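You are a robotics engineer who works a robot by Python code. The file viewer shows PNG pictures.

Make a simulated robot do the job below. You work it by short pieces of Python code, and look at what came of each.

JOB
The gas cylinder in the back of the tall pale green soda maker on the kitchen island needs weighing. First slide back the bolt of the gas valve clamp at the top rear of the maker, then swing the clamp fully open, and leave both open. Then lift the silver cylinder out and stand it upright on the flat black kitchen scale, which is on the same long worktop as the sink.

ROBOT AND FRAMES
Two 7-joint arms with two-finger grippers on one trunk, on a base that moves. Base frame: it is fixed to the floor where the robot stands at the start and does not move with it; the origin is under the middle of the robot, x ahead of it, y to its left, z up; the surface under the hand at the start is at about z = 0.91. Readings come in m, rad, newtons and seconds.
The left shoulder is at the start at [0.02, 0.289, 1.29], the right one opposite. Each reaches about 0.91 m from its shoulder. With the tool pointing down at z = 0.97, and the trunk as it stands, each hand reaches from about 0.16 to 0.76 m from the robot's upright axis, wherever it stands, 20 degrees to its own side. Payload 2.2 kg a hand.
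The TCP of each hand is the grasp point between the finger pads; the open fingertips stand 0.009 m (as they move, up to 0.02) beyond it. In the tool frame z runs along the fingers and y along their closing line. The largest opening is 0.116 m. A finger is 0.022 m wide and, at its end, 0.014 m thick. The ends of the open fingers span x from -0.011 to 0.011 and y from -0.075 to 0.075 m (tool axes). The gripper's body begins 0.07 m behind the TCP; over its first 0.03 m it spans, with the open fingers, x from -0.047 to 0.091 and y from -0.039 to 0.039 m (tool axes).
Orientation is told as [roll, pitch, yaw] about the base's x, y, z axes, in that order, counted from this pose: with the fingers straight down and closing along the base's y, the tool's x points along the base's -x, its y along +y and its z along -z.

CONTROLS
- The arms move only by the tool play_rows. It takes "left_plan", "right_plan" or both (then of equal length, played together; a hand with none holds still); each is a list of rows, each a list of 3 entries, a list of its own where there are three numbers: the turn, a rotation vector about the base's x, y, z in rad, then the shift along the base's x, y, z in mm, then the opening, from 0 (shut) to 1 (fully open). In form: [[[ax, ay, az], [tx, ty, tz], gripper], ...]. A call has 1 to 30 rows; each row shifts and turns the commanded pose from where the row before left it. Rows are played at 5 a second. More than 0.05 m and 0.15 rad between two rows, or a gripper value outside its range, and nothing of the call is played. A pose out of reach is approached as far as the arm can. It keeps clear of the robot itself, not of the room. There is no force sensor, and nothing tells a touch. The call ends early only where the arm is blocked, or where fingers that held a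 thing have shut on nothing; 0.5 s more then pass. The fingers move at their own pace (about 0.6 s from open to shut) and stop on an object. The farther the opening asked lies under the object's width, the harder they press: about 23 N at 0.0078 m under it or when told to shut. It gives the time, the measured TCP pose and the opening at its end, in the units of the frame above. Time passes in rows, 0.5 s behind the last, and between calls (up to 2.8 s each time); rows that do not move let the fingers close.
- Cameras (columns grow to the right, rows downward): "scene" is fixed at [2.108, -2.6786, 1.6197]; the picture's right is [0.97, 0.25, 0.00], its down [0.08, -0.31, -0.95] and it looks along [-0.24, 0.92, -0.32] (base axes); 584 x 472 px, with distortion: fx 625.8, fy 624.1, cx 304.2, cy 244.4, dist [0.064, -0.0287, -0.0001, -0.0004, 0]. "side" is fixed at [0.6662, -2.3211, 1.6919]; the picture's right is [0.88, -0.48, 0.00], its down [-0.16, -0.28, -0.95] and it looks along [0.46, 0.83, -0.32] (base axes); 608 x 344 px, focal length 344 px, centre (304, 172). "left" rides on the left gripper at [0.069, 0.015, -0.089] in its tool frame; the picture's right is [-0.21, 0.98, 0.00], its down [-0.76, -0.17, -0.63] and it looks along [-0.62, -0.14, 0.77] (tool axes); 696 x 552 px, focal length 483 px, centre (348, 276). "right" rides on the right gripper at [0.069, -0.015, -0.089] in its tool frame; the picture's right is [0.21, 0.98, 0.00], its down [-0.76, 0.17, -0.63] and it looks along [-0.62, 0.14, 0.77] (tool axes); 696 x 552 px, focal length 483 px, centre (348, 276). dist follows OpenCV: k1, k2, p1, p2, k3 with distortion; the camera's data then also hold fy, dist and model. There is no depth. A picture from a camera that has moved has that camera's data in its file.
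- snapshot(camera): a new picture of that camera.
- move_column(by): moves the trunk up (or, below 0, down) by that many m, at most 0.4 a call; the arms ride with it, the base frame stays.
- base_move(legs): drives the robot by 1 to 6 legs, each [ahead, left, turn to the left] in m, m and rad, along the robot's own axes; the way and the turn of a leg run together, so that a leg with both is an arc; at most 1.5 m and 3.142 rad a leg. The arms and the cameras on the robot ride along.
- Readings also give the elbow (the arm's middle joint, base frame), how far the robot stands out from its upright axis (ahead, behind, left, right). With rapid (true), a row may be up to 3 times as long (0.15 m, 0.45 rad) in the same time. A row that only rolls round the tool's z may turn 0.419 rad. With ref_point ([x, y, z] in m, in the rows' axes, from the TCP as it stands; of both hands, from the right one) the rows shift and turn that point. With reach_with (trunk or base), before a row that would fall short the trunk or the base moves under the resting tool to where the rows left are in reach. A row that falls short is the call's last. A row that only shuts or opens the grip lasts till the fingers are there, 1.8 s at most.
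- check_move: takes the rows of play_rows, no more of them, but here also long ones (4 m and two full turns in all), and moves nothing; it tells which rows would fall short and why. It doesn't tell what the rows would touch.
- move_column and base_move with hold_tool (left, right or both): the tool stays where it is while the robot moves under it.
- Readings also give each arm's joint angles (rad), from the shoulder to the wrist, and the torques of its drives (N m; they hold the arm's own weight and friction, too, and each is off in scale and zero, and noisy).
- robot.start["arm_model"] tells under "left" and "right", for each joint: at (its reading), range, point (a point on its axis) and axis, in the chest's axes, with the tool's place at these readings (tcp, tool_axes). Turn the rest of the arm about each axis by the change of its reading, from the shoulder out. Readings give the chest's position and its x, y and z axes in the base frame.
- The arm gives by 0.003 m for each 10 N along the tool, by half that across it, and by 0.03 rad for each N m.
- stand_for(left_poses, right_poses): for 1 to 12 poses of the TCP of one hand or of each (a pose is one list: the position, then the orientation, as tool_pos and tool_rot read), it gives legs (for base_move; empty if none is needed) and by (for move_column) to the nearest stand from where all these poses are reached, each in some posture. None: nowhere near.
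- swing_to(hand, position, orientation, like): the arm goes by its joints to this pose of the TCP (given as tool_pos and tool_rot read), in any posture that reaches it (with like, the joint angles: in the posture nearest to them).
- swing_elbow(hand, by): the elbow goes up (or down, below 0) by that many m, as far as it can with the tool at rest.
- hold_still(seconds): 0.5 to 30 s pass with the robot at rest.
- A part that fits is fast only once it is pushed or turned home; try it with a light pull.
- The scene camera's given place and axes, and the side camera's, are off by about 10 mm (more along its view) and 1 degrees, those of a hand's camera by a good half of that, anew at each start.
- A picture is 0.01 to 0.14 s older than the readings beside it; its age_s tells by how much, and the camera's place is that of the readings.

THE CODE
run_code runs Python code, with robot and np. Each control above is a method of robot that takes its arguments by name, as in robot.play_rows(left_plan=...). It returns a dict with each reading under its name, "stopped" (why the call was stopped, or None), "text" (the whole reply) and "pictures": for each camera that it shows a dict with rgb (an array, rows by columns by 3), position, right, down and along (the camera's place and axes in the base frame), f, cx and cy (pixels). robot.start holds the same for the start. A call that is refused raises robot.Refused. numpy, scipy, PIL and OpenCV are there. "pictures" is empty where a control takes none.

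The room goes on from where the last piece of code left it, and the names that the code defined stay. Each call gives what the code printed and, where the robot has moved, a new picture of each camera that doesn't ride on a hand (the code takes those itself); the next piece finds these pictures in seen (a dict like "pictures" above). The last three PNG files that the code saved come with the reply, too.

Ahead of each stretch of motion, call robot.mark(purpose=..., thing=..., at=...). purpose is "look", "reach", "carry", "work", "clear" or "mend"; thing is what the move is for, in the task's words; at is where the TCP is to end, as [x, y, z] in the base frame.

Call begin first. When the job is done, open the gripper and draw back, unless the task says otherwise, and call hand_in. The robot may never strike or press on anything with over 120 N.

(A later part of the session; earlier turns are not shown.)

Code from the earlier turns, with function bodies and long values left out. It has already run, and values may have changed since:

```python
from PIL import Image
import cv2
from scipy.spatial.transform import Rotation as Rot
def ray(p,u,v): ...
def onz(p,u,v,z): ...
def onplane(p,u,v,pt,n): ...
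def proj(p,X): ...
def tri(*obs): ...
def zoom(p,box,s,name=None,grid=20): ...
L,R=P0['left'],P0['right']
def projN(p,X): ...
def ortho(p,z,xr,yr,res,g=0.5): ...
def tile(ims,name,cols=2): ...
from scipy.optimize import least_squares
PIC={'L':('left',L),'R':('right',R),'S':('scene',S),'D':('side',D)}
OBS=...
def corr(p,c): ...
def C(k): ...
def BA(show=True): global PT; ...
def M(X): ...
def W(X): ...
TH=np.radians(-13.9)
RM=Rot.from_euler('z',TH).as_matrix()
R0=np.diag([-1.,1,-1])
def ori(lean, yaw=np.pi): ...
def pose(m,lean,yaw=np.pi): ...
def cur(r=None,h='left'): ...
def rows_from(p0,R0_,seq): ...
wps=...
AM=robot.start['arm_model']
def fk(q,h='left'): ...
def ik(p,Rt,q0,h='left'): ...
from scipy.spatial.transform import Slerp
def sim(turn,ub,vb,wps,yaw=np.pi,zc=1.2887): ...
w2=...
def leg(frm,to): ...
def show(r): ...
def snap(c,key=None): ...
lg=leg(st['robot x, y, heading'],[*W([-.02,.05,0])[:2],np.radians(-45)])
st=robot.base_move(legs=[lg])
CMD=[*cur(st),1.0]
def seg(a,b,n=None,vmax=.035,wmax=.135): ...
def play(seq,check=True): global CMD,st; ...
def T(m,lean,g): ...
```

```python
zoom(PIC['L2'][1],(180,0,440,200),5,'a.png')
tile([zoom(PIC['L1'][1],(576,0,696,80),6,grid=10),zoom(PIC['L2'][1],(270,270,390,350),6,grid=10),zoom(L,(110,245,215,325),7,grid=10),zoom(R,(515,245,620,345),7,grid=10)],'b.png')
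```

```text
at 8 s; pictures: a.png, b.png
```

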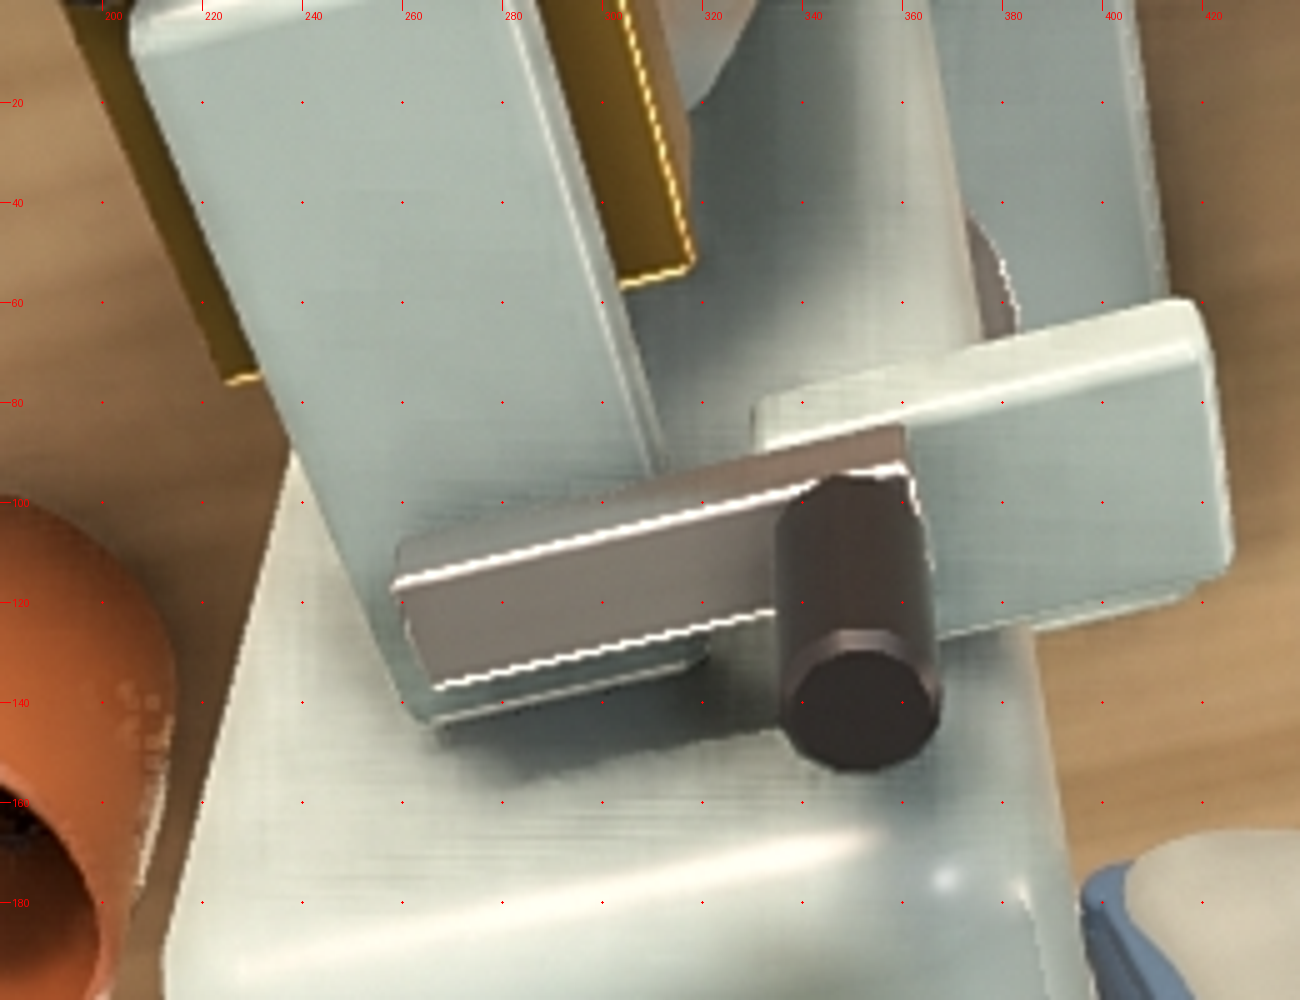

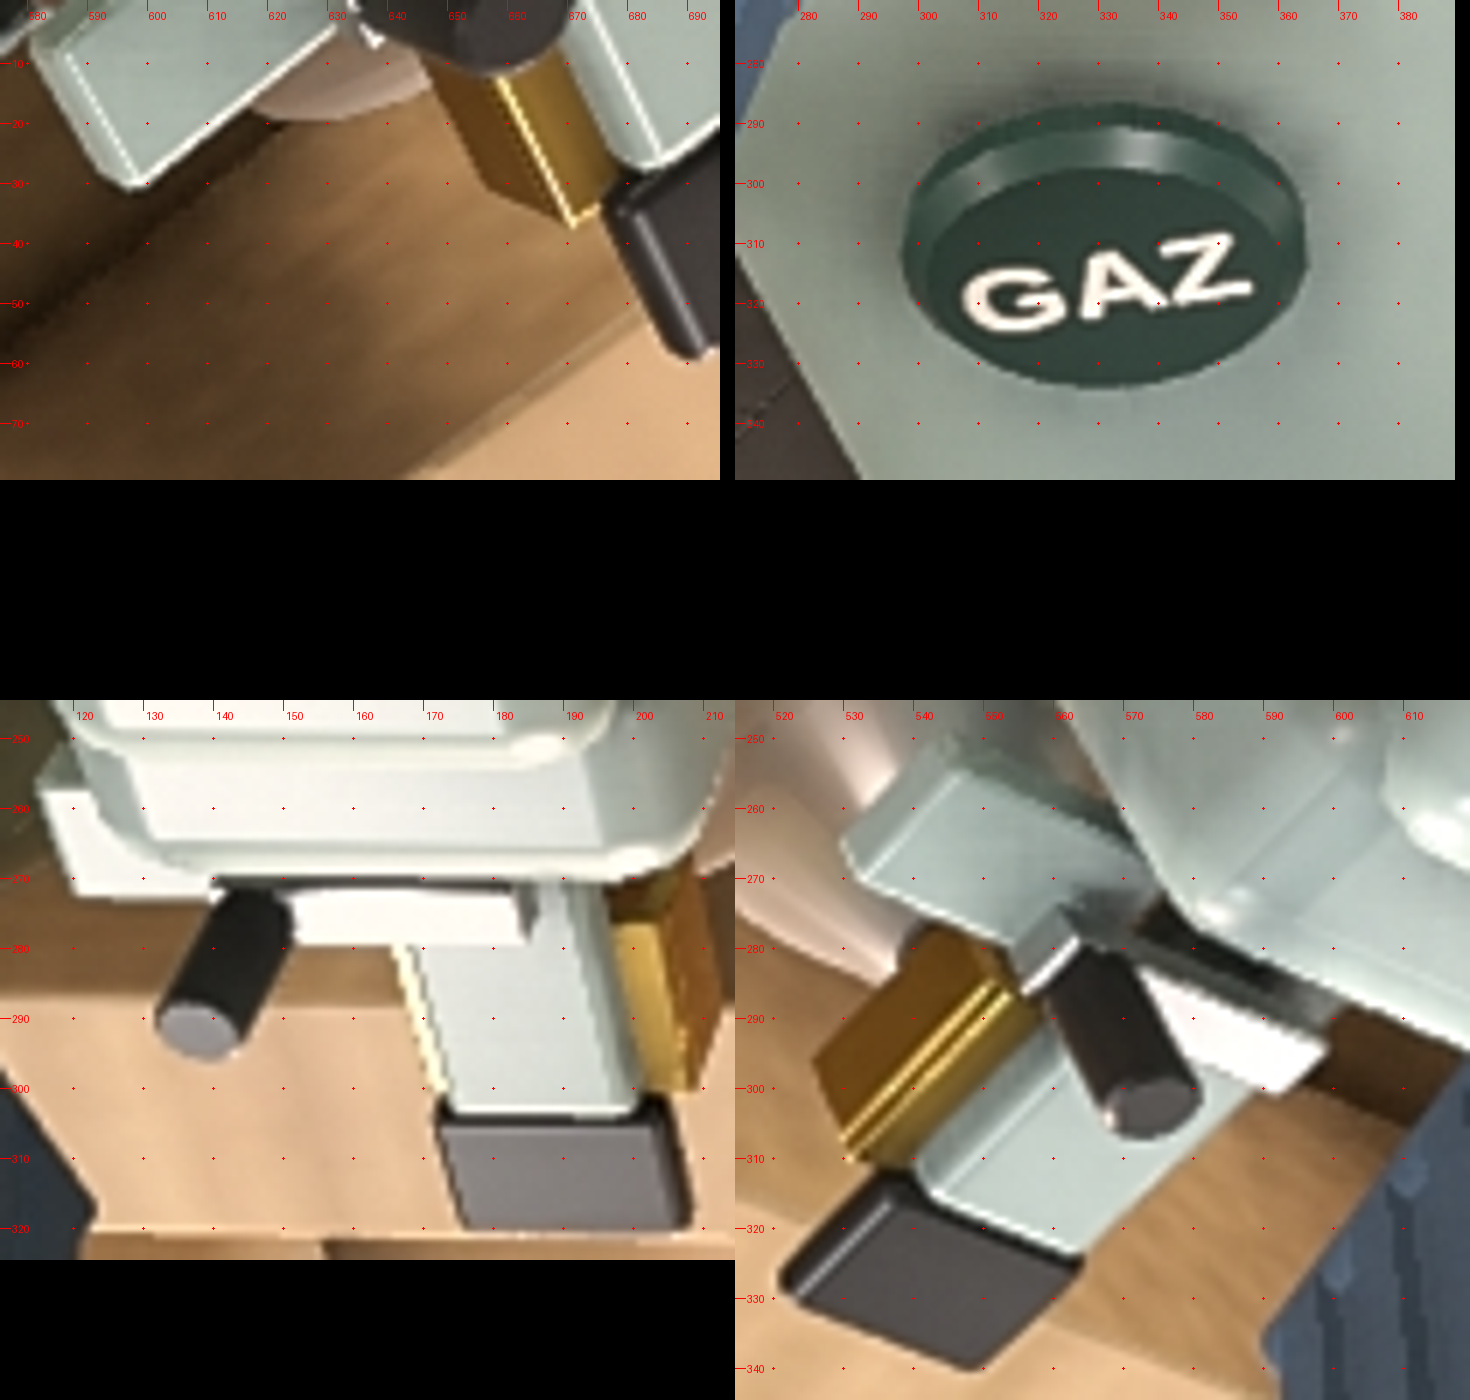

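```python
OBS['knob']['L2']=(351.5,141.5)
OBS['boltfar']['L2']=(259,116.3);OBS['boltnear']['L2']=(266,137.5)
OBS['shelffar'].update({'L2':(418,69),'L1':(598.5,30)})
OBS['shelfnear'].update({'L2':(423,113)})
OBS['Z']['L2']=(347.7,314)
OBS['lev+']['L2']=(209,9);OBS['lev-']['L1']=(685.5,26.5);OBS['lev-']['R']=(542,315)
OBS['tip-']['L1']=(692,58);OBS['tip-']['R']=(523,330);del OBS['tip-']['S']
OBS['bolt-far']={'L2':(360.5,92.7),'R':(556,286.3),'L1':(638,7)}
OBS['brass-far']={'L':(173,301),'R':(531,310),'L1':(671,37)}
OBS['brass-near']={'L2':(318,53),'R':(552,284)}
OBS['brass+near']={'L2':(224.5,76),'L':(203,276.7)}
OBS['tomato']['L1']=(352,350);OBS['plate']['L1']=(278,425.5)
OBS['b1']={'R':(451,150),'S':(131.3,142.5),'L1':(437,54),'L2':(587,27)}
OBS['b2']={'R':(392,243),'S':(151,143.5),'L1':(510,146)}
BA(False)
for n in ['knob','tip-','tip+','lev-','lev+','boltfar','boltnear','bolt-far','shelffar','shelfnear','brass-far','brass-near','brass+near','Z','isl','tare','base+']:
    print(n,M(PT[n]),{k:round(float(np.linalg.norm(proj(C(k),PT[n])-uv)),1) for k,uv in OBS[n].items()})
c=C('L2');zl=PT['lev+'][2]
for nm,uv in [('lever root +',(264,145)),('lever root -',(318,132)),('lever edge -',(309,90)),('lever edge +',(239,90)),('shelf inner',(332,89))]: print(nm,M(onz(c,*uv,zl)))
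print('shelf bottom',M(onplane(c,400,63,PT['shelffar'],W([1,0,0]))))
print('bolt bottom',M(onplane(c,300,98,PT['boltfar'],W([1,0,0]))))
# finger tips in the tool frame
p,Rr=cur(st);Tm=Rr.as_matrix()@R0
for uv,s in [((254,205),-1),((281,266),-1),((399,177),1)]:
    X=onplane(c,*uv,p+Tm[:,1]*s*0.018,Tm[:,1]);print('tip',(Tm.T@(X-p)).round(4))
```

```text
left [ 0.0042 -0.0002 -0.0028 -0.0018 -0.0034  0.0057]
right [-0.0068 -0.0044  0.0015  0.0025 -0.0063  0.0043]
scene [-0.0046  0.0025 -0.006  -0.0154 -0.0112  0.0115]
side [ 0.0028 -0.0034  0.0109  0.0185  0.0116 -0.012 ]
known [array([ 0.5, -0.4]), array([0.6, 0.1]), array([-0. , -0.1]), array([0. , 0.2]), array([-0.2,  0.3])]
knob [0.6333 0.1572 1.234 ] {'L': 0.5, 'R': 0.8, 'S': 0.2, 'D': 0.1, 'L2': 0.2}
tip- [0.7016 0.1688 1.2012] {'L': 0.2, 'R': 0.2, 'D': 0.2, 'L1': 0.2}
tip+ [0.702  0.2012 1.2003] {'L': 0.2, 'R': 0.2}
lev- [0.6772 0.1727 1.2014] {'L': 0.4, 'R': 0.4, 'L1': 0.4}
lev+ [0.6765 0.1974 1.2019] {'L': 2.1, 'R': 0.5, 'L2': 0.4}
boltfar [0.6379 0.1926 1.2098] {'L': 0.5, 'R': 2.2, 'L2': 0.4}
boltnear [0.6288 0.1928 1.2102] {'L': 0.8, 'R': 0.5, 'L2': 0.1}
bolt-far [0.6382 0.1517 1.2101] {'L2': 0.1, 'R': 0.4, 'L1': 0.3}
shelffar [0.6375 0.1284 1.2002] {'L': 0.4, 'R': 2.0, 'L2': 0.3, 'L1': 0.6}
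shelfnear [0.6185 0.1285 1.2002] {'L': 1.3, 'R': 1.2, 'L2': 0.3}
brass-far [0.6832 0.1665 1.1911] {'L': 0.9, 'R': 0.9, 'L1': 0.9}
brass-near [0.6482 0.1658 1.1895] {'L2': 0.3, 'R': 1.0}
brass+near [0.6491 0.2048 1.1918] {'L2': 0.1, 'L': 0.1}
Z [0.552  0.1774 1.246 ] {'L': 0.2, 'R': 0.1, 'L2': 0.2}
isl [1.303  0.7659 0.9108] {'L': 0.7, 'R': 0.3, 'S': 0.4, 'D': 0.1}
tare [ 2.4798 -1.1362  0.9318] {'S': 0.0, 'D': 0.1}
base+ [0.4532 0.2623 0.9207] {'L': 0.5, 'R': 0.5}
lever root + [0.621  0.1973 1.2019]
lever root - [0.6214 0.1731 1.2019]
lever edge - [0.6401 0.1717 1.2019]
lever edge + [0.6466 0.1983 1.2019]
shelf inner [0.6383 0.1627 1.2019]
shelf bottom [0.6375 0.1346 1.1916]
bolt bottom [0.6379 0.176  1.2023]
tip [ 0.0164 -0.018   0.0089]
tip [-0.0041 -0.018   0.0107]
tip [-1.0658  0.018   2.0178]
at 8 s; pictures: none, as the robot has not moved
```

```python
a=T([.6378,.1568,1.2355],-8,.33)
s=seg(CMD,a,5)+[(a[0],a[1],0.04)]
play(s)
Image.fromarray(snap('left','L3')['rgb']).save('l.png')
for n in ['knob','boltfar','boltnear','shelffar','shelfnear','Z']: print(n,proj(C('L3'),PT[n]).round(1))
```

```text
t 10.2 stopped None tcp [0.6377 0.1569 1.2355] lean -8.3 w 0.0113 
 q [2.243, 0.939, 1.005, 1.504, -1.075, -1.67, -2.136] 
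 tau [20.73, -5.6, 7.38, -2.94, -0.24, -1.16, 0.05] 
 base [-0.0195  0.0527] -30.8 elbow [0.4547 0.4255 1.4235] out [0.616, 0.301, 0.647, 0.453] chest z 1.291
 err mm [-0.1  0.1  0. ] rot [-0.004  0.005 -0.003]
knob [340.1 276.4]
boltfar [215.1 225.1]
boltnear [226.6 248.4]
shelffar [432.9 161.3]
shelfnear [438.1 211.5]
Z [338.6 457.6]
at 10 s; pictures: scene, side, l.png
```

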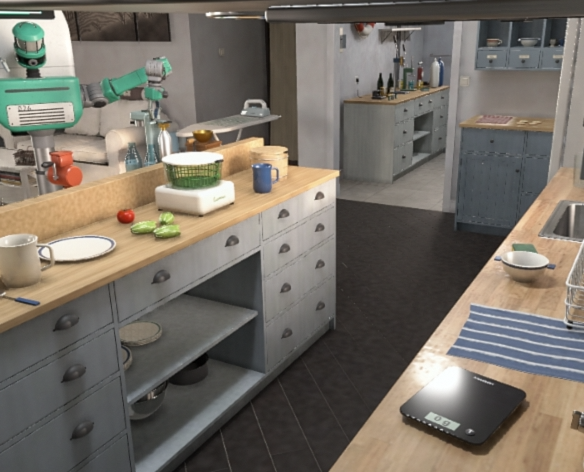

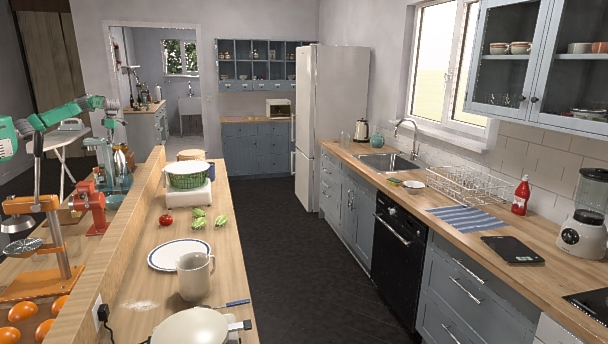

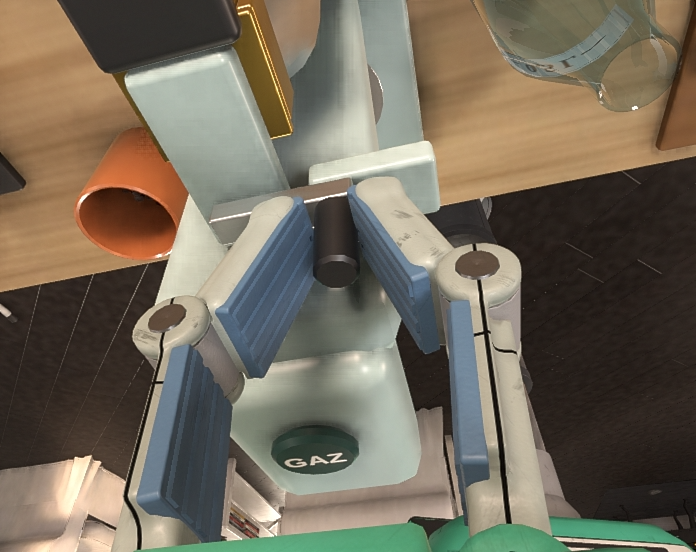

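```python
r=robot.snapshot(camera='left');print(r['text'])
PIC['L3b']=('left',r['pictures']['left'])
zoom(r['pictures']['left'],(190,120,470,390),4,'a.png')
```

```text
taken
at 10 s; pictures: a.png
```

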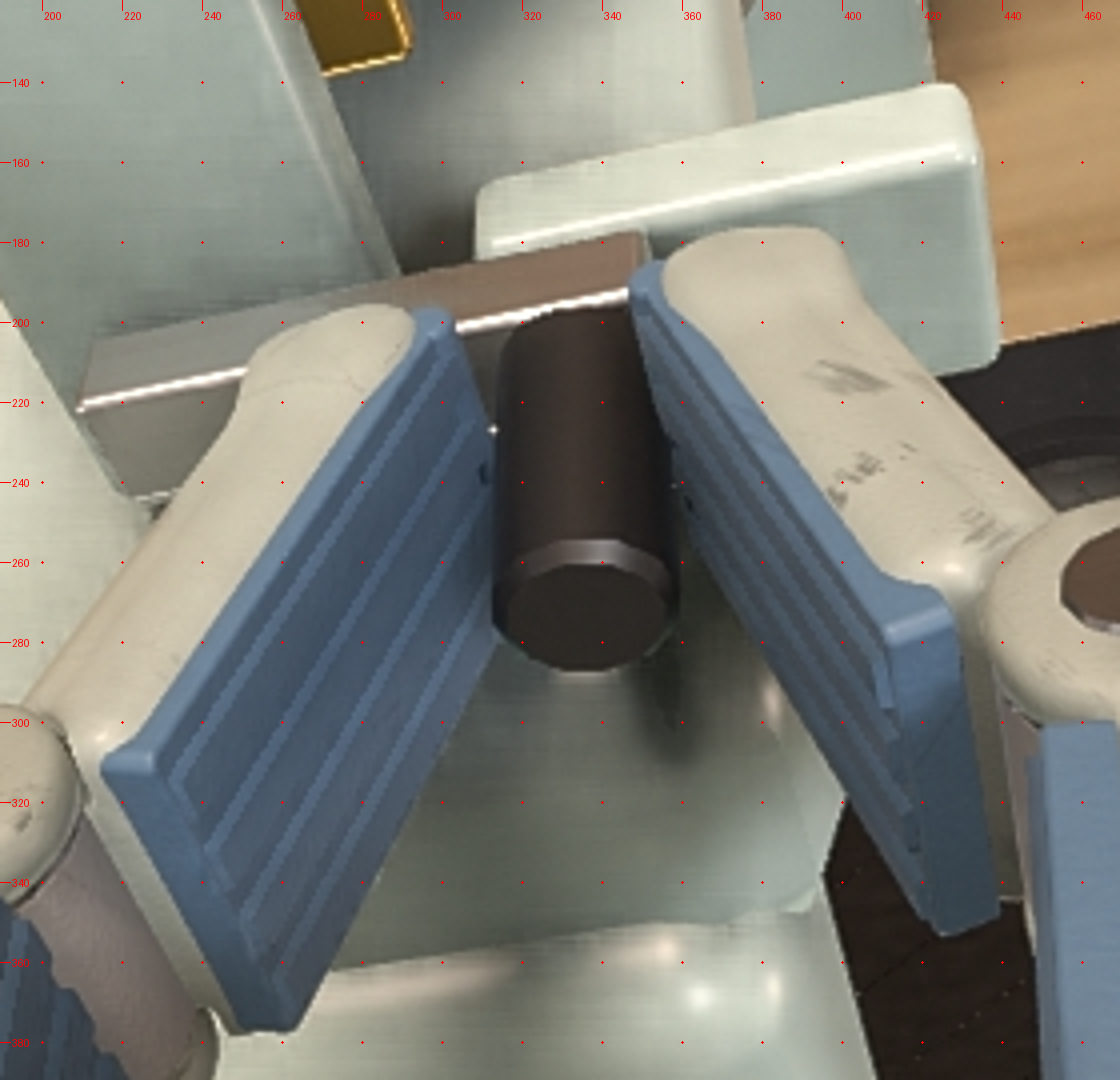

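```python
b=T([.6378,.1568-.025,1.2355],-8,.04)
robot.mark(purpose='work',thing='bolt of the gas valve clamp',at=list(map(float,b[0])))
play(seg(CMD,b,6))
Image.fromarray(snap('left','L4')['rgb']).save('l.png')
for n in ['shelffar','shelfnear','brass-near','lev+','Z']: print(n,proj(C('L3'),PT[n]).round(1),proj(C('L4'),PT[n]).round(1))
zoom(PIC['L4'][1],(130,120,410,390),4,'a.png')
```

```text
t 11.7 stopped None tcp [0.6367 0.1329 1.2362] lean -8.3 w 0.0113 
 q [2.225, 0.88, 1.009, 1.478, -1.052, -1.651, -2.112] 
 tau [20.91, -6.7, 9.43, -2.15, 0.85, -0.17, 0.02] 
 base [-0.0195  0.0527] -30.8 elbow [0.4605 0.407  1.4296] out [0.628, 0.3, 0.636, 0.452] chest z 1.2881
 err mm [-1.1  1.1  0.7] rot [-0.002  0.004  0.001]
shelffar [432.9 161.3] [350.9 177.6]
shelfnear [438.1 211.5] [363.4 225.6]
brass-near [296.4 136.2] [219.4 152.2]
lev+ [134.7  90.9] [ 45.2 111. ]
Z [338.6 457.6] [275.  466.4]
at 12 s; pictures: scene, side, l.png, a.png
```

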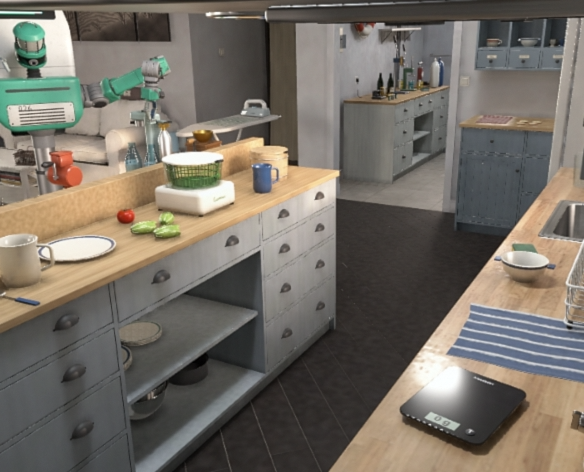

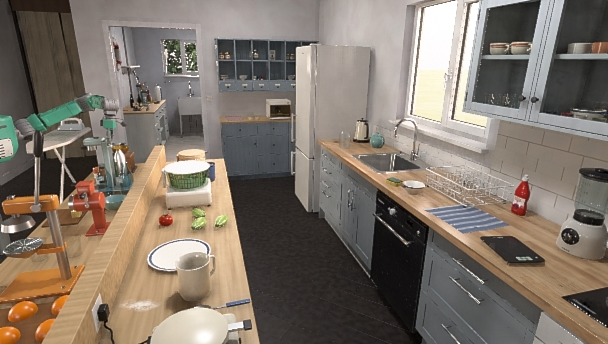

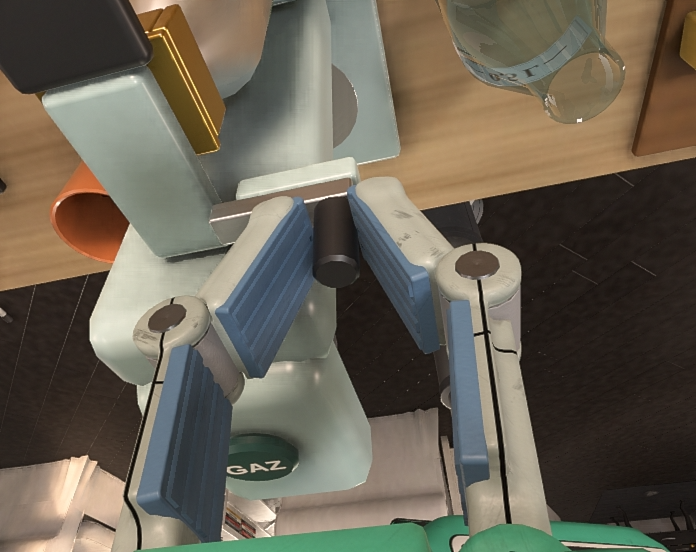

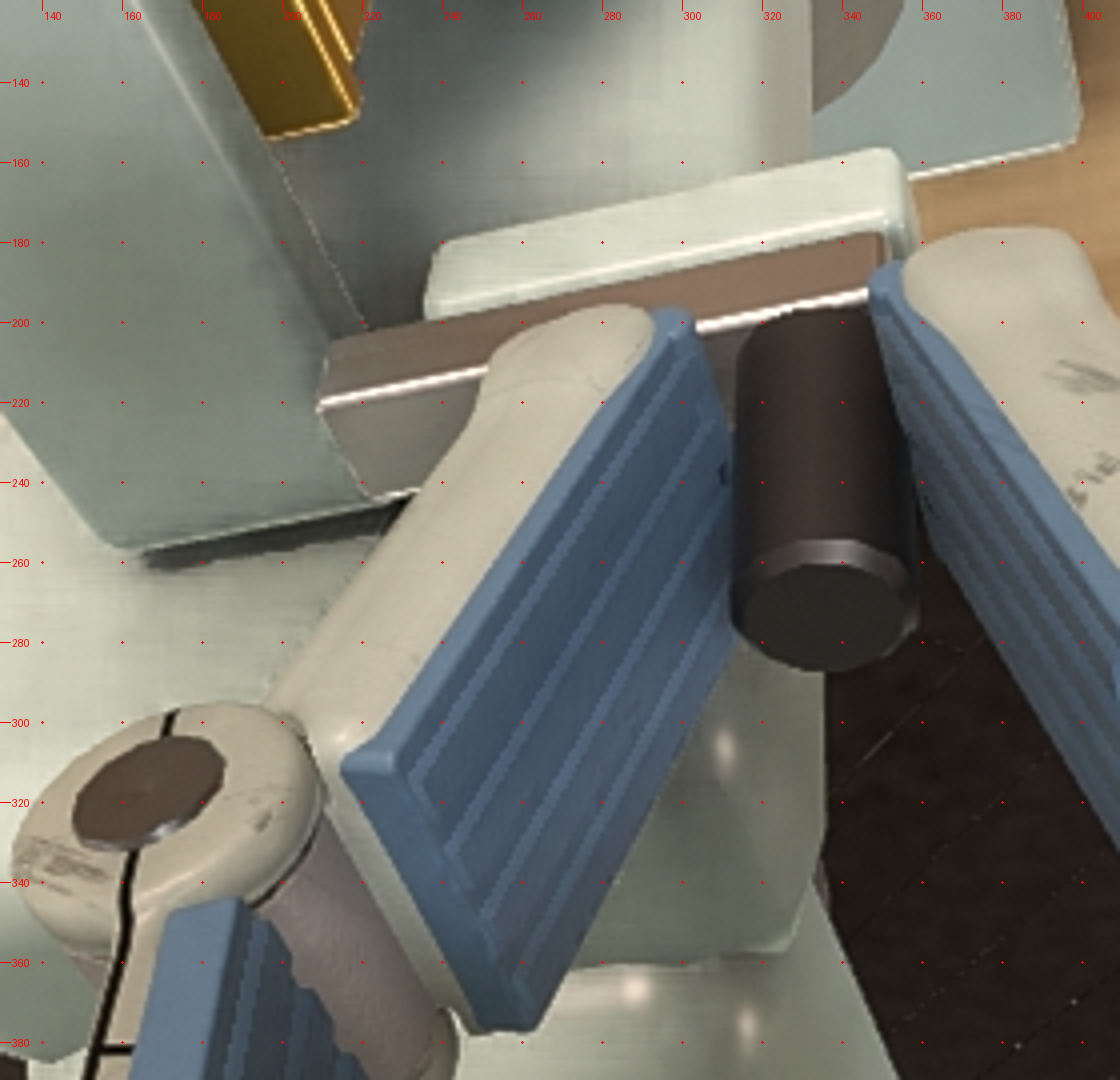

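```python
c3,c4=C('L3'),C('L4')
print('bolt end',M(onz(c3,209.5,221.5,1.21)),M(onz(c4,209.5,221.3,1.21)))
print('brass',M(onz(c3,291,133.5,1.191)),M(onz(c4,218,149.5,1.191)))
print('shelf in',M(onz(c3,310,182,1.2)),M(onz(c4,236,198,1.2)))
print('lever lower edge',M(onz(c4,222,201,1.192)),'root+',M(onz(c4,158,256,1.2015)))
# static things: compare by orthophotos at the worktop and at the top of the button
def orthoM(p,z,ur,vr,res):
    U,V=np.meshgrid(np.arange(*ur,res),np.arange(*vr,res),indexing='ij')
    u,v=projN(p,np.stack([U,V,np.full_like(U,z)],-1)@RM.T)
    return cv2.remap(p['rgb'],u.astype('f4'),v.astype('f4'),cv2.INTER_CUBIC)
def shift(pa,pb,z,ur,vr,res=.0002,m=.006):
    A=orthoM(pa,z,ur,vr,res);B=orthoM(pb,z,(ur[0]-m,ur[1]+m),(vr[0]-m,vr[1]+m),res)
    r=cv2.matchTemplate(B,A,cv2.TM_CCOEFF_NORMED);i=np.unravel_index(r.argmax(),r.shape)
    return (np.array(i)*res-m).round(4),round(float(r.max()),2)
print('GAZ',shift(c3,c4,1.246,(.542,.562),(.172,.192)))
print('bottle',M(PT['b1']),shift(c3,c4,PT['b1'][2],(.58,.62),(.015,.055)))
x=M(onz(c3,657,151,.92));print('board',x,shift(c3,c4,.92,(x[0]-.015,x[0]+.02),(x[1]-.02,x[1]+.02)))
```

```text
bolt end [0.6398 0.1934 1.21  ] [0.6396 0.1693 1.21  ]
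brass [0.6503 0.1667 1.191 ] [0.6501 0.1652 1.191 ]
shelf in [0.6389 0.1641 1.2   ] [0.6384 0.1631 1.2   ]
lever lower edge [0.6328 0.1713 1.192 ] root+ [0.6234 0.1962 1.2015]
GAZ (array([ 0.001 , -0.0014]), 0.96)
bottle [0.5992 0.0317 1.1182] (array([-0.0006, -0.0006]), 0.49)
board [ 0.3952 -0.1101  0.92  ] (array([-0.0006, -0.0008]), 0.99)
at 12 s; pictures: none, as the robot has not moved
```

```python
b=T([.6378,.1568-.028,1.2355],-8,.04)
robot.mark(purpose='work',thing='bolt of the gas valve clamp',at=list(map(float,b[0])))
play(seg(CMD,b,2))
Image.fromarray(snap('left','L5')['rgb']).save('l.png')
c5=C('L5')
print('GAZ',shift(c3,c5,1.246,(.542,.562),(.172,.192)))
print('board',x,shift(c3,c5,.92,(x[0]-.015,x[0]+.02),(x[1]-.02,x[1]+.02)))
zoom(PIC['L5'][1],(130,120,410,390),4,'a.png')
```

```text
t 12.4 stopped None tcp [0.6374 0.1303 1.2359] lean -8.3 w 0.0113 
 q [2.222, 0.871, 1.009, 1.475, -1.049, -1.648, -2.11] 
 tau [19.89, -7.66, 8.87, -1.98, 0.82, -0.09, -0.07] 
 base [-0.0194  0.0528] -30.8 elbow [0.4612 0.3994 1.4316] out [0.63, 0.3, 0.633, 0.452] chest z 1.2881
 err mm [-0.4  1.5  0.4] rot [-0.002  0.004  0.001]
GAZ (array([ 0.0028, -0.0018]), 0.95)
board [ 0.3952 -0.1101  0.92  ] (array([ 0.0012, -0.0004]), 0.99)
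at 12 s; pictures: scene, side, l.png, a.png
```

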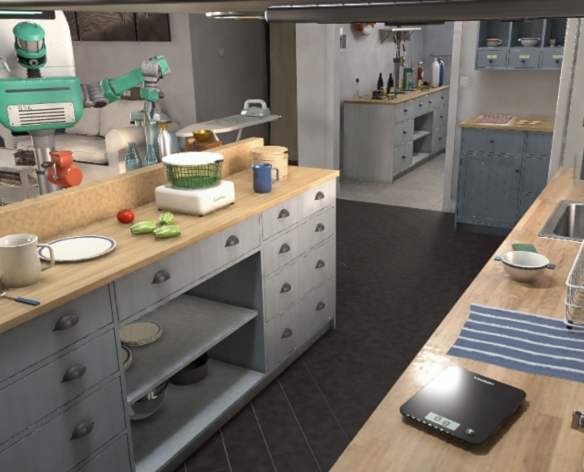

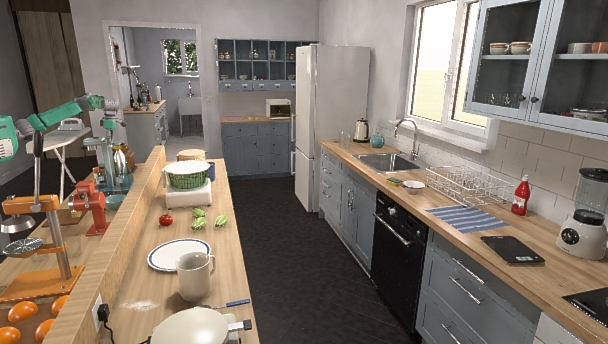

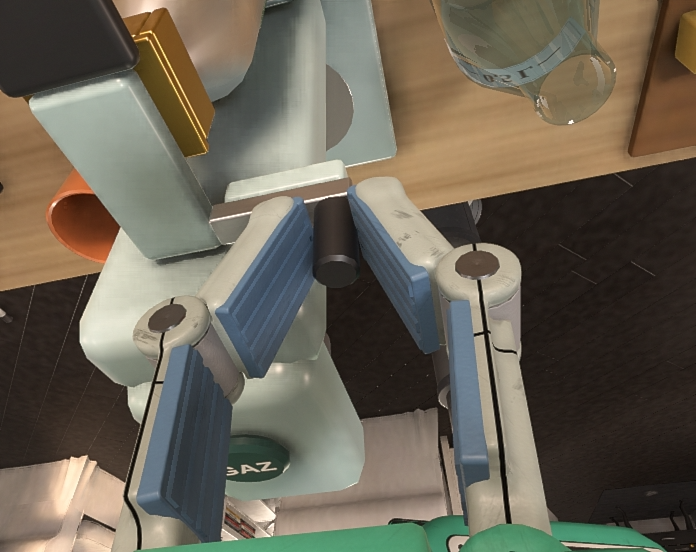

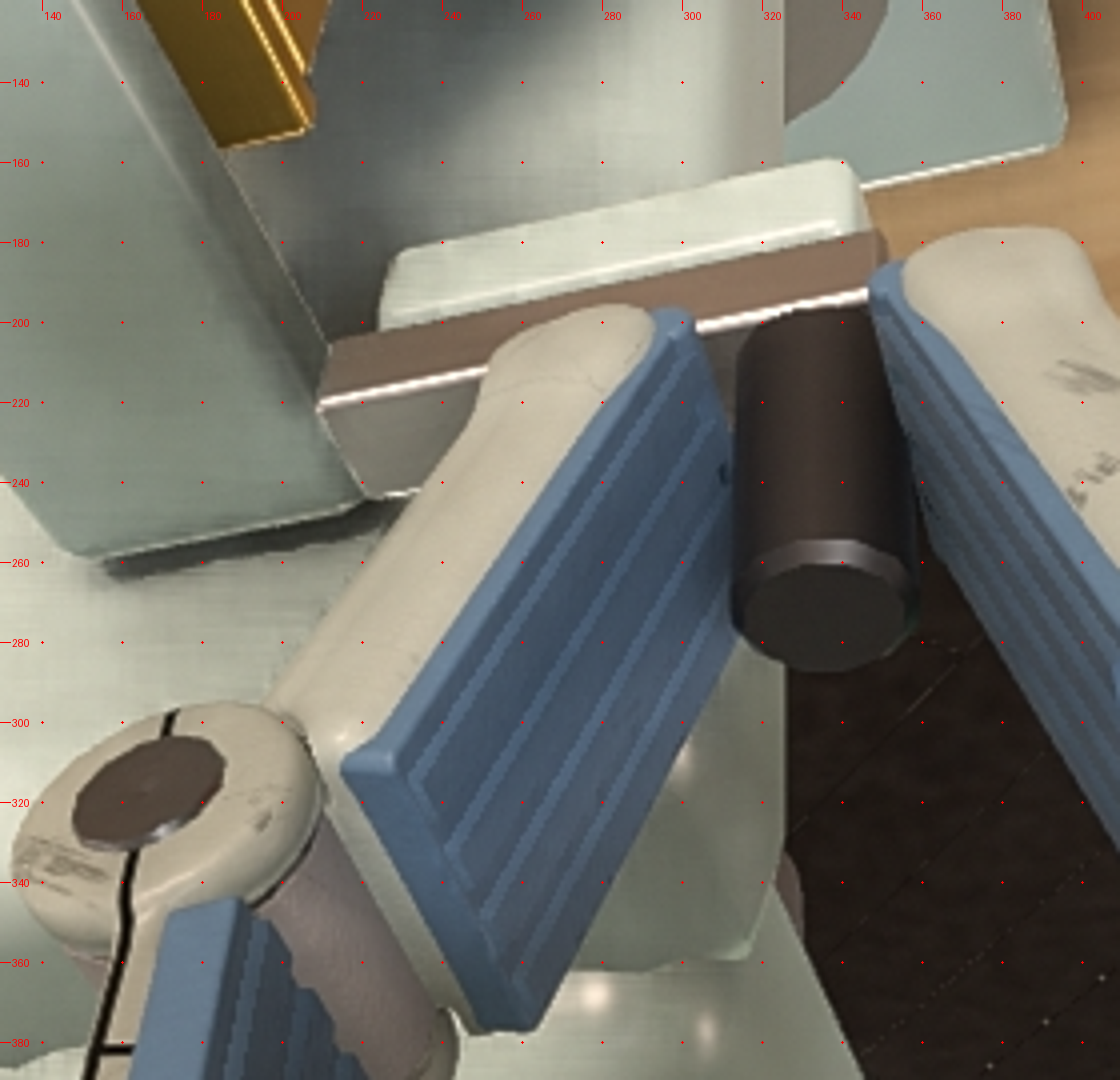

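```python
b=T([.6378,.1568-.033,1.2355],-8,.04)
robot.mark(purpose='work',thing='bolt of the gas valve clamp',at=list(map(float,b[0])))
play(seg(CMD,b,2))
Image.fromarray(snap('left','L6')['rgb']).save('l.png')
def pshift(a,b,box,m=30):
    A=PIC[a][1]['rgb'][box[1]:box[3],box[0]:box[2]];B=PIC[b][1]['rgb'][box[1]-m:box[3]+m,box[0]-m:box[2]+m]
    r=cv2.matchTemplate(B,A,cv2.TM_CCOEFF_NORMED);i=np.unravel_index(r.argmax(),r.shape);return i[1]-m,i[0]-m,round(float(r.max()),2)
for a_,b_ in [('L4','L5'),('L5','L6')]: print('brass',pshift(a_,b_,(195,130,225,160)),'bottle',pshift(a_,b_,(540,80,620,130)))
zoom(PIC['L6'][1],(130,120,410,390),4,'a.png')
```

```text
t 13.2 stopped None tcp [0.6368 0.1267 1.2356] lean -8.3 w 0.0113 
 q [2.218, 0.859, 1.009, 1.466, -1.044, -1.646, -2.108] 
 tau [20.21, -8.99, 9.75, -2.1, 0.99, 0.46, 0.1] 
 base [-0.0195  0.053 ] -30.8 elbow [0.4619 0.4    1.433 ] out [0.632, 0.3, 0.632, 0.45] chest z 1.2898
 err mm [-1.   2.9  0.1] rot [ 0.001  0.005 -0.004]
brass (np.int64(-12), np.int64(3), 0.87) bottle (np.int64(-8), np.int64(2), 0.92)
brass (np.int64(-9), np.int64(3), 0.88) bottle (np.int64(-7), np.int64(1), 0.94)
at 13 s; pictures: scene, side, l.png, a.png
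```

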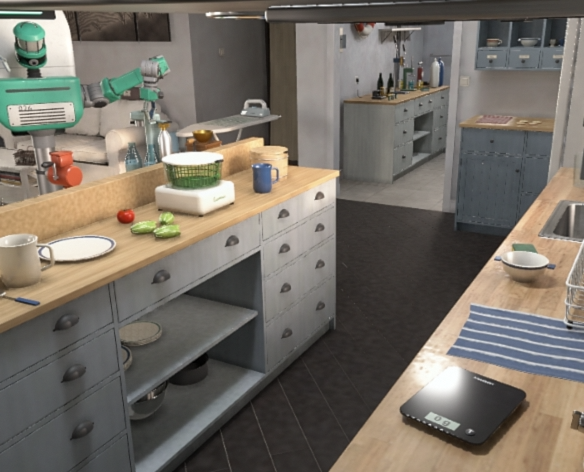

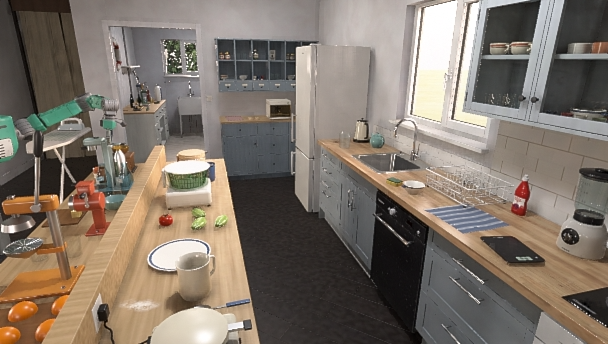

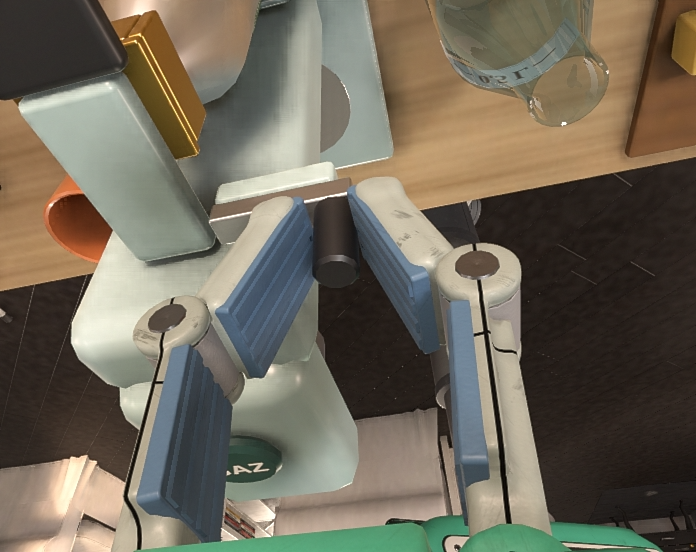

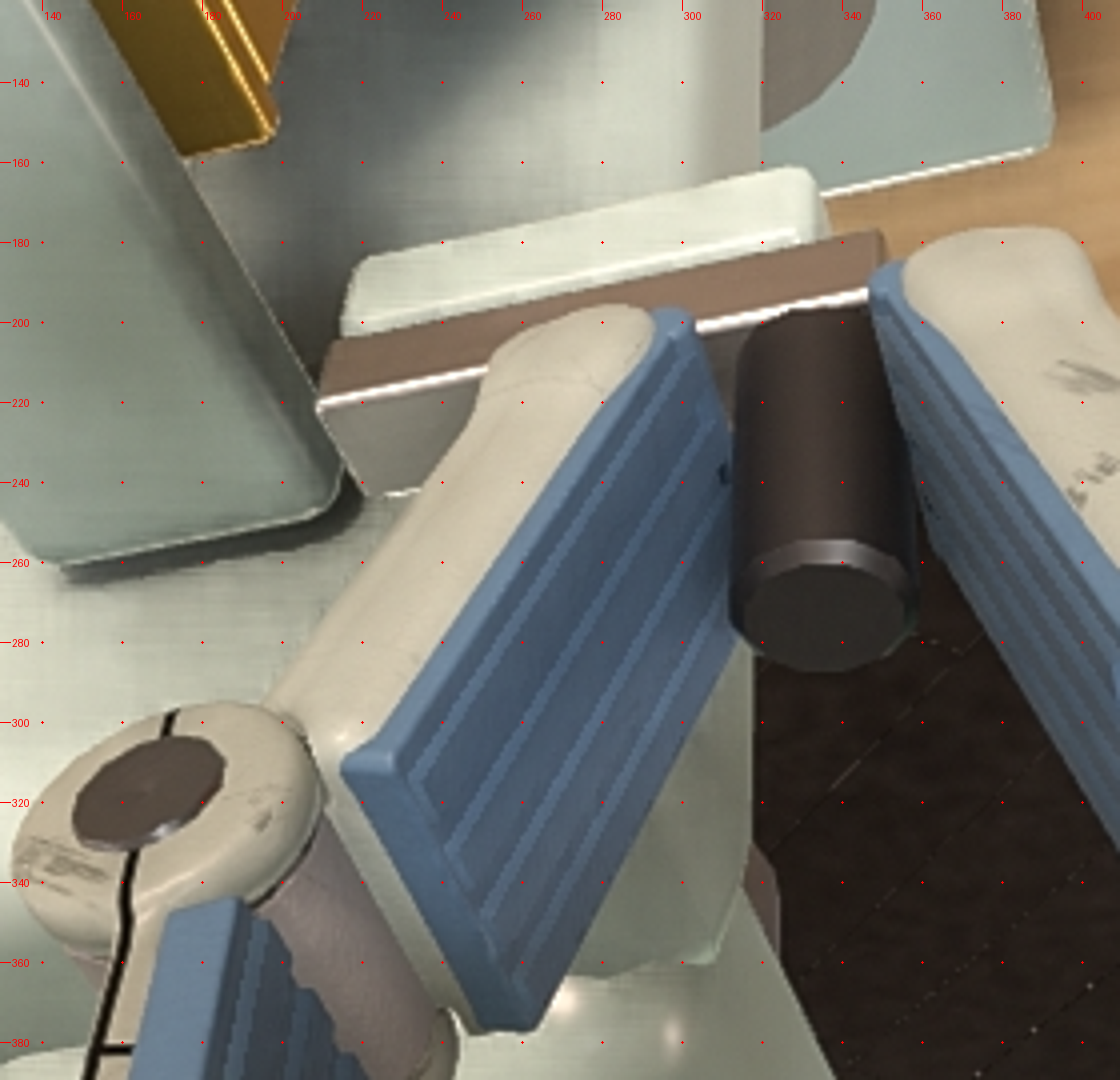

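```python
tile([zoom(PIC['L6'][1],(0,0,240,280),3),zoom(PIC['L3'][1],(60,0,300,280),3)],'a.png')
zoom(PIC['L2'][1],(90,160,580,400),3,'b.png')
```

```text
at 13 s; pictures: a.png, b.png
```

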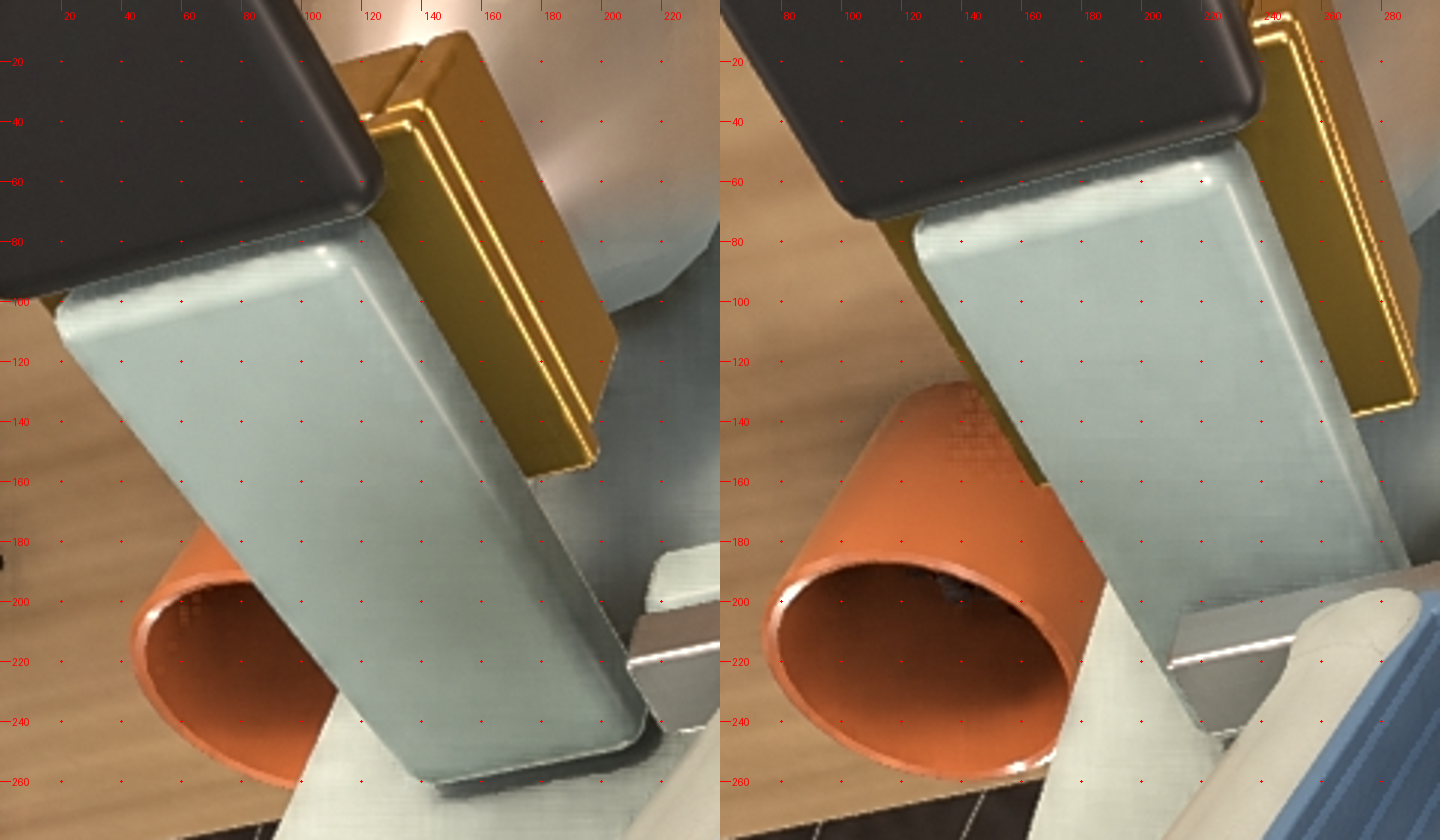

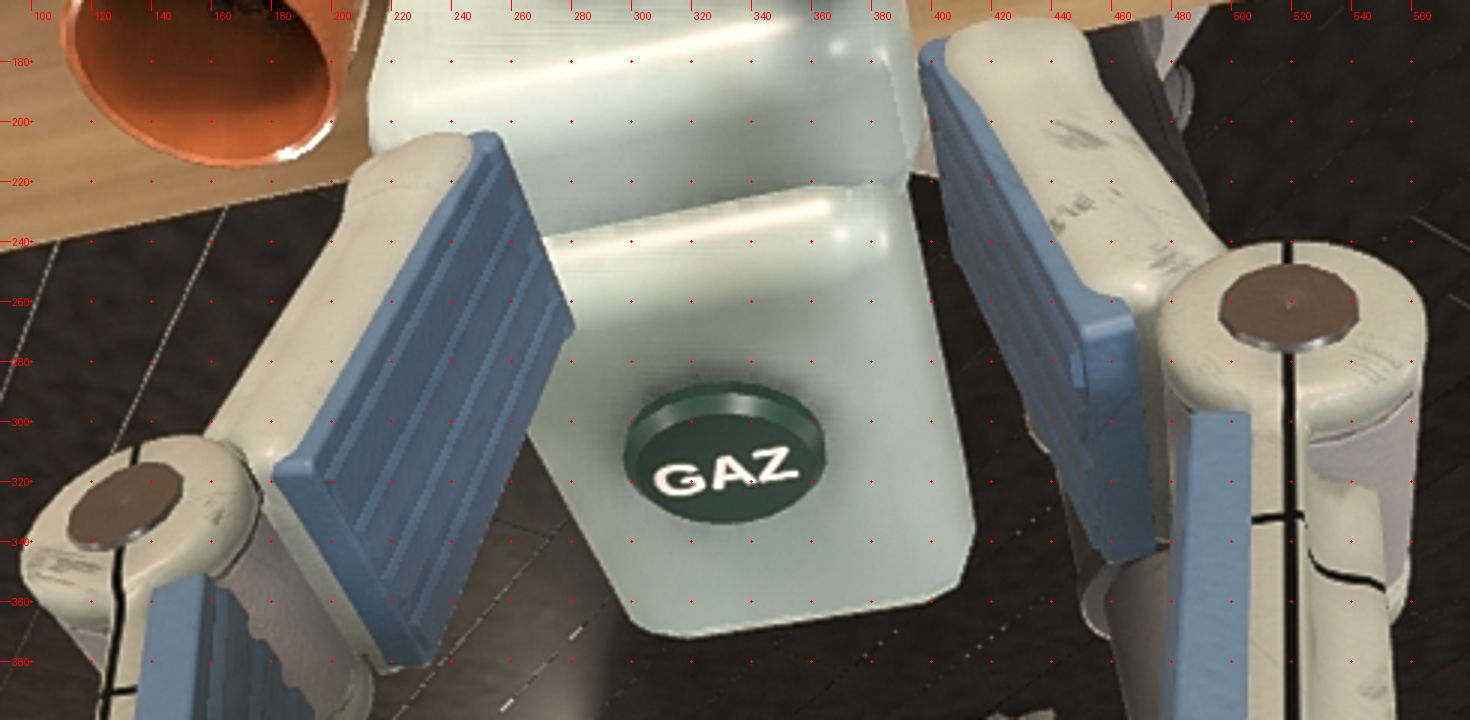

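```python
OBS['brass-near'].update({'L3':(291,133.5),'L4':(218,149.5),'L6':(197.5,153.5)})
OBS['brass+near'].update({'L3':(166,161.5)})
OBS['brassplate-far']={'L3':(247.5,11),'L6':(136,40),'R':(533.5,309.5)}
OBS['cheek-far']={'L3':(250,4.5),'L6':(140.5,34),'R':(530.5,309.5)}
OBS['cheek-farbot']={'L6':(155,10),'R':(525.5,296.5),'L1':(657,31)}
OBS['cheek-nearbot']={'L6':(205.5,113),'L3':(293,92),'R':(542,277)}
OBS['root+']={'L2':(265,145),'L4':(160,256.5),'L6':(143,261.5)}
OBS['lev+'].update({'L3':(127,86),'L6':(20,112)});OBS['lev+']['L2']=(208,10)
OBS['lev-'].update({'L3':(227,61),'L6':(115,87)})
OBS['Z'].update({'L3':(336.5,458.5),'L4':(276,466.5)})
OBS['knob']['L3']=(336.3,273.5)
OBS['shelffar']['L3']=(431,158)
del OBS['brass-far']
BA(False)
def rep(ns):
    for n in ns: print(n,M(PT[n]),{k:round(float(np.linalg.norm(proj(C(k),PT[n])-uv)),1) for k,uv in OBS[n].items()})
rep(['knob','tip-','tip+','lev-','lev+','root+','shelffar','brass-near','brass+near','brassplate-far','cheek-far','cheek-farbot','cheek-nearbot','Z','isl'])
# camera in tool frame
p,Rr=cur(st);Tm=Rr.as_matrix()@R0;c=C('L6')
CT=dict(c);CT['position']=Tm.T@(c['position']-p)
for k in ['right','down','along']: CT[k]=Tm.T@c[k]
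print(CT['position'])
def sym(obs):
    s=least_squares(lambda X:np.concatenate([proj(CT,X*np.array([sx,sy,1]))-uv for sx,sy,uv in obs]),[.011,.02,0]);return s.x.round(4),s.fun.round(1)
print('tip',sym([(1,-1,(255,205)),(-1,-1,(281,268)),(1,1,(396,176)),(-1,1,(407,244))]))
print('heel',sym([(1,-1,(194,314)),(-1,-1,(232,381)),(1,1,(451,270)),(-1,1,(461,347))]))
```

```text
left [ 0.0072  0.0018 -0.0017  0.0057 -0.0119  0.0024]
right [-0.0063 -0.0022  0.0013  0.0114 -0.0075  0.0067]
scene [-0.0059  0.011  -0.0013 -0.0146 -0.0131  0.0191]
side [-0.0005 -0.0051  0.0121  0.0137  0.0112 -0.0059]
known [array([ 0.4, -0.5]), array([ 0.5, -0. ]), array([-0. , -0.1]), array([0. , 0.3]), array([-0.1,  0.3])]
knob [0.6321 0.1563 1.2339] {'L': 0.3, 'R': 1.1, 'S': 0.1, 'D': 0.1, 'L2': 1.1, 'L3': 0.5}
tip- [0.7004 0.1677 1.2005] {'L': 0.2, 'R': 0.1, 'D': 0.3, 'L1': 0.1}
tip+ [0.701  0.2    1.1994] {'L': 0.1, 'R': 0.1}
lev- [0.6758 0.1717 1.201 ] {'L': 0.6, 'R': 0.7, 'L1': 0.3, 'L3': 0.7, 'L6': 0.7}
lev+ [0.6757 0.1977 1.2012] {'L': 0.6, 'R': 1.0, 'L2': 3.2, 'L3': 1.3, 'L6': 0.4}
root+ [0.6186 0.197  1.199 ] {'L2': 0.8, 'L4': 1.6, 'L6': 2.3}
shelffar [0.6365 0.1274 1.1999] {'L': 0.8, 'R': 2.0, 'L2': 0.9, 'L1': 0.9, 'L3': 0.6}
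brass-near [0.6472 0.1656 1.1888] {'L2': 1.5, 'R': 1.5, 'L3': 1.3, 'L4': 2.2, 'L6': 2.3}
brass+near [0.6485 0.2043 1.1913] {'L2': 1.5, 'L': 0.6, 'L3': 1.1}
brassplate-far [0.6816 0.1658 1.1902] {'L3': 1.6, 'L6': 0.9, 'R': 2.9}
cheek-far [0.6823 0.1649 1.1886] {'L3': 2.0, 'L6': 1.5, 'R': 1.8}
cheek-farbot [0.6819 0.1656 1.171 ] {'L6': 0.4, 'R': 0.9, 'L1': 1.6}
cheek-nearbot [0.652  0.1645 1.1732] {'L6': 1.1, 'L3': 0.7, 'R': 1.9}
Z [0.5514 0.1764 1.2462] {'L': 0.7, 'R': 0.5, 'L2': 0.3, 'L3': 0.5, 'L4': 3.1}
isl [1.2994 0.7601 0.9034] {'L': 0.1, 'R': 0.1, 'S': 0.2, 'D': 0.0}
[ 0.06746898  0.01909111 -0.09041651]
tip (array([0.0106, 0.0182, 0.0178]), array([ 3.6, -0.5,  2.4, -0.4,  2.5,  0.5,  3.6,  0.9]))
heel (array([ 0.0105,  0.0252, -0.0214]), array([ 1. , -0.2,  1.9, -0.4,  1.8,  0.3,  0.7,  0.4]))
at 13 s; pictures: none, as the robot has not moved
```

```python
from scipy.interpolate import PchipInterpolator
def TIP(m,lean,g,d=.018):
    a=np.radians(lean);return T(np.array(m)-d*np.array([np.sin(a),0,-np.cos(a)]),lean,g)
grab=TIP([.692,.185,1.195],-15,.45)
robot.mark(purpose='clear',thing='bolt of the gas valve clamp',at=list(map(float,W([.668,.130,1.242]))))
play([T([.6378,.1255,1.2355],-8,.3),T([.646,.126,1.238],-9,.36),T([.668,.130,1.242],-11,.45)])
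robot.mark(purpose='reach',thing='gas valve clamp',at=list(map(float,grab[0])))
play([T([.685,.146,1.243],-13,.45),T([.696,.168,1.241],-14.5,.45),T([.700,.182,1.236],-15,.45),T([.701,.185,1.230],-15,.45)])
Image.fromarray(snap('left','L7')['rgb']).save('l.png')
for n in ['tip-','tip+','lev-','lev+','root+','Z','brass-near','brass+near']: print(n,proj(C('L7'),PT[n]).round(1))
zoom(PIC['L7'][1],(200,100,460,400),4,'a.png')
```

```text
t 14.3 stopped None tcp [0.6671 0.1297 1.243 ] lean -11.2 w 0.0515 
 q [2.173, 0.806, 1.009, 1.279, -1.002, -1.707, -2.229] 
 tau [22.77, -6.34, 8.56, -3.29, 0.12, -0.08, 0.07] 
 base [-0.0196  0.0528] -30.8 elbow [0.4703 0.3783 1.4305] out [0.659, 0.301, 0.614, 0.452] chest z 1.2883
 err mm [-0.9 -0.3  1. ] rot [-0.004  0.003 -0.003]
t 15.6 stopped None tcp [0.6983 0.185  1.232 ] lean -15.4 w 0.0515 
 q [2.119, 0.838, 1.002, 1.11, -1.011, -1.801, -2.403] 
 tau [23.37, -6.83, 8.0, -2.97, 0.07, -0.13, 0.09] 
 base [-0.0195  0.0529] -30.8 elbow [0.4734 0.3849 1.4119] out [0.663, 0.301, 0.623, 0.452] chest z 1.2882
 err mm [-2.7 -0.   2. ] rot [-0.005  0.007 -0.001]
tip- [390.2 154.1]
tip+ [274.5 174.4]
lev- [389.5 218.9]
lev+ [308.3 235.3]
root+ [349.3 318.3]
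Z [430.7 471.6]
brass-near [414.1 242.4]
brass+near [311.8 264.5]
at 16 s; pictures: scene, side, l.png, a.png
```

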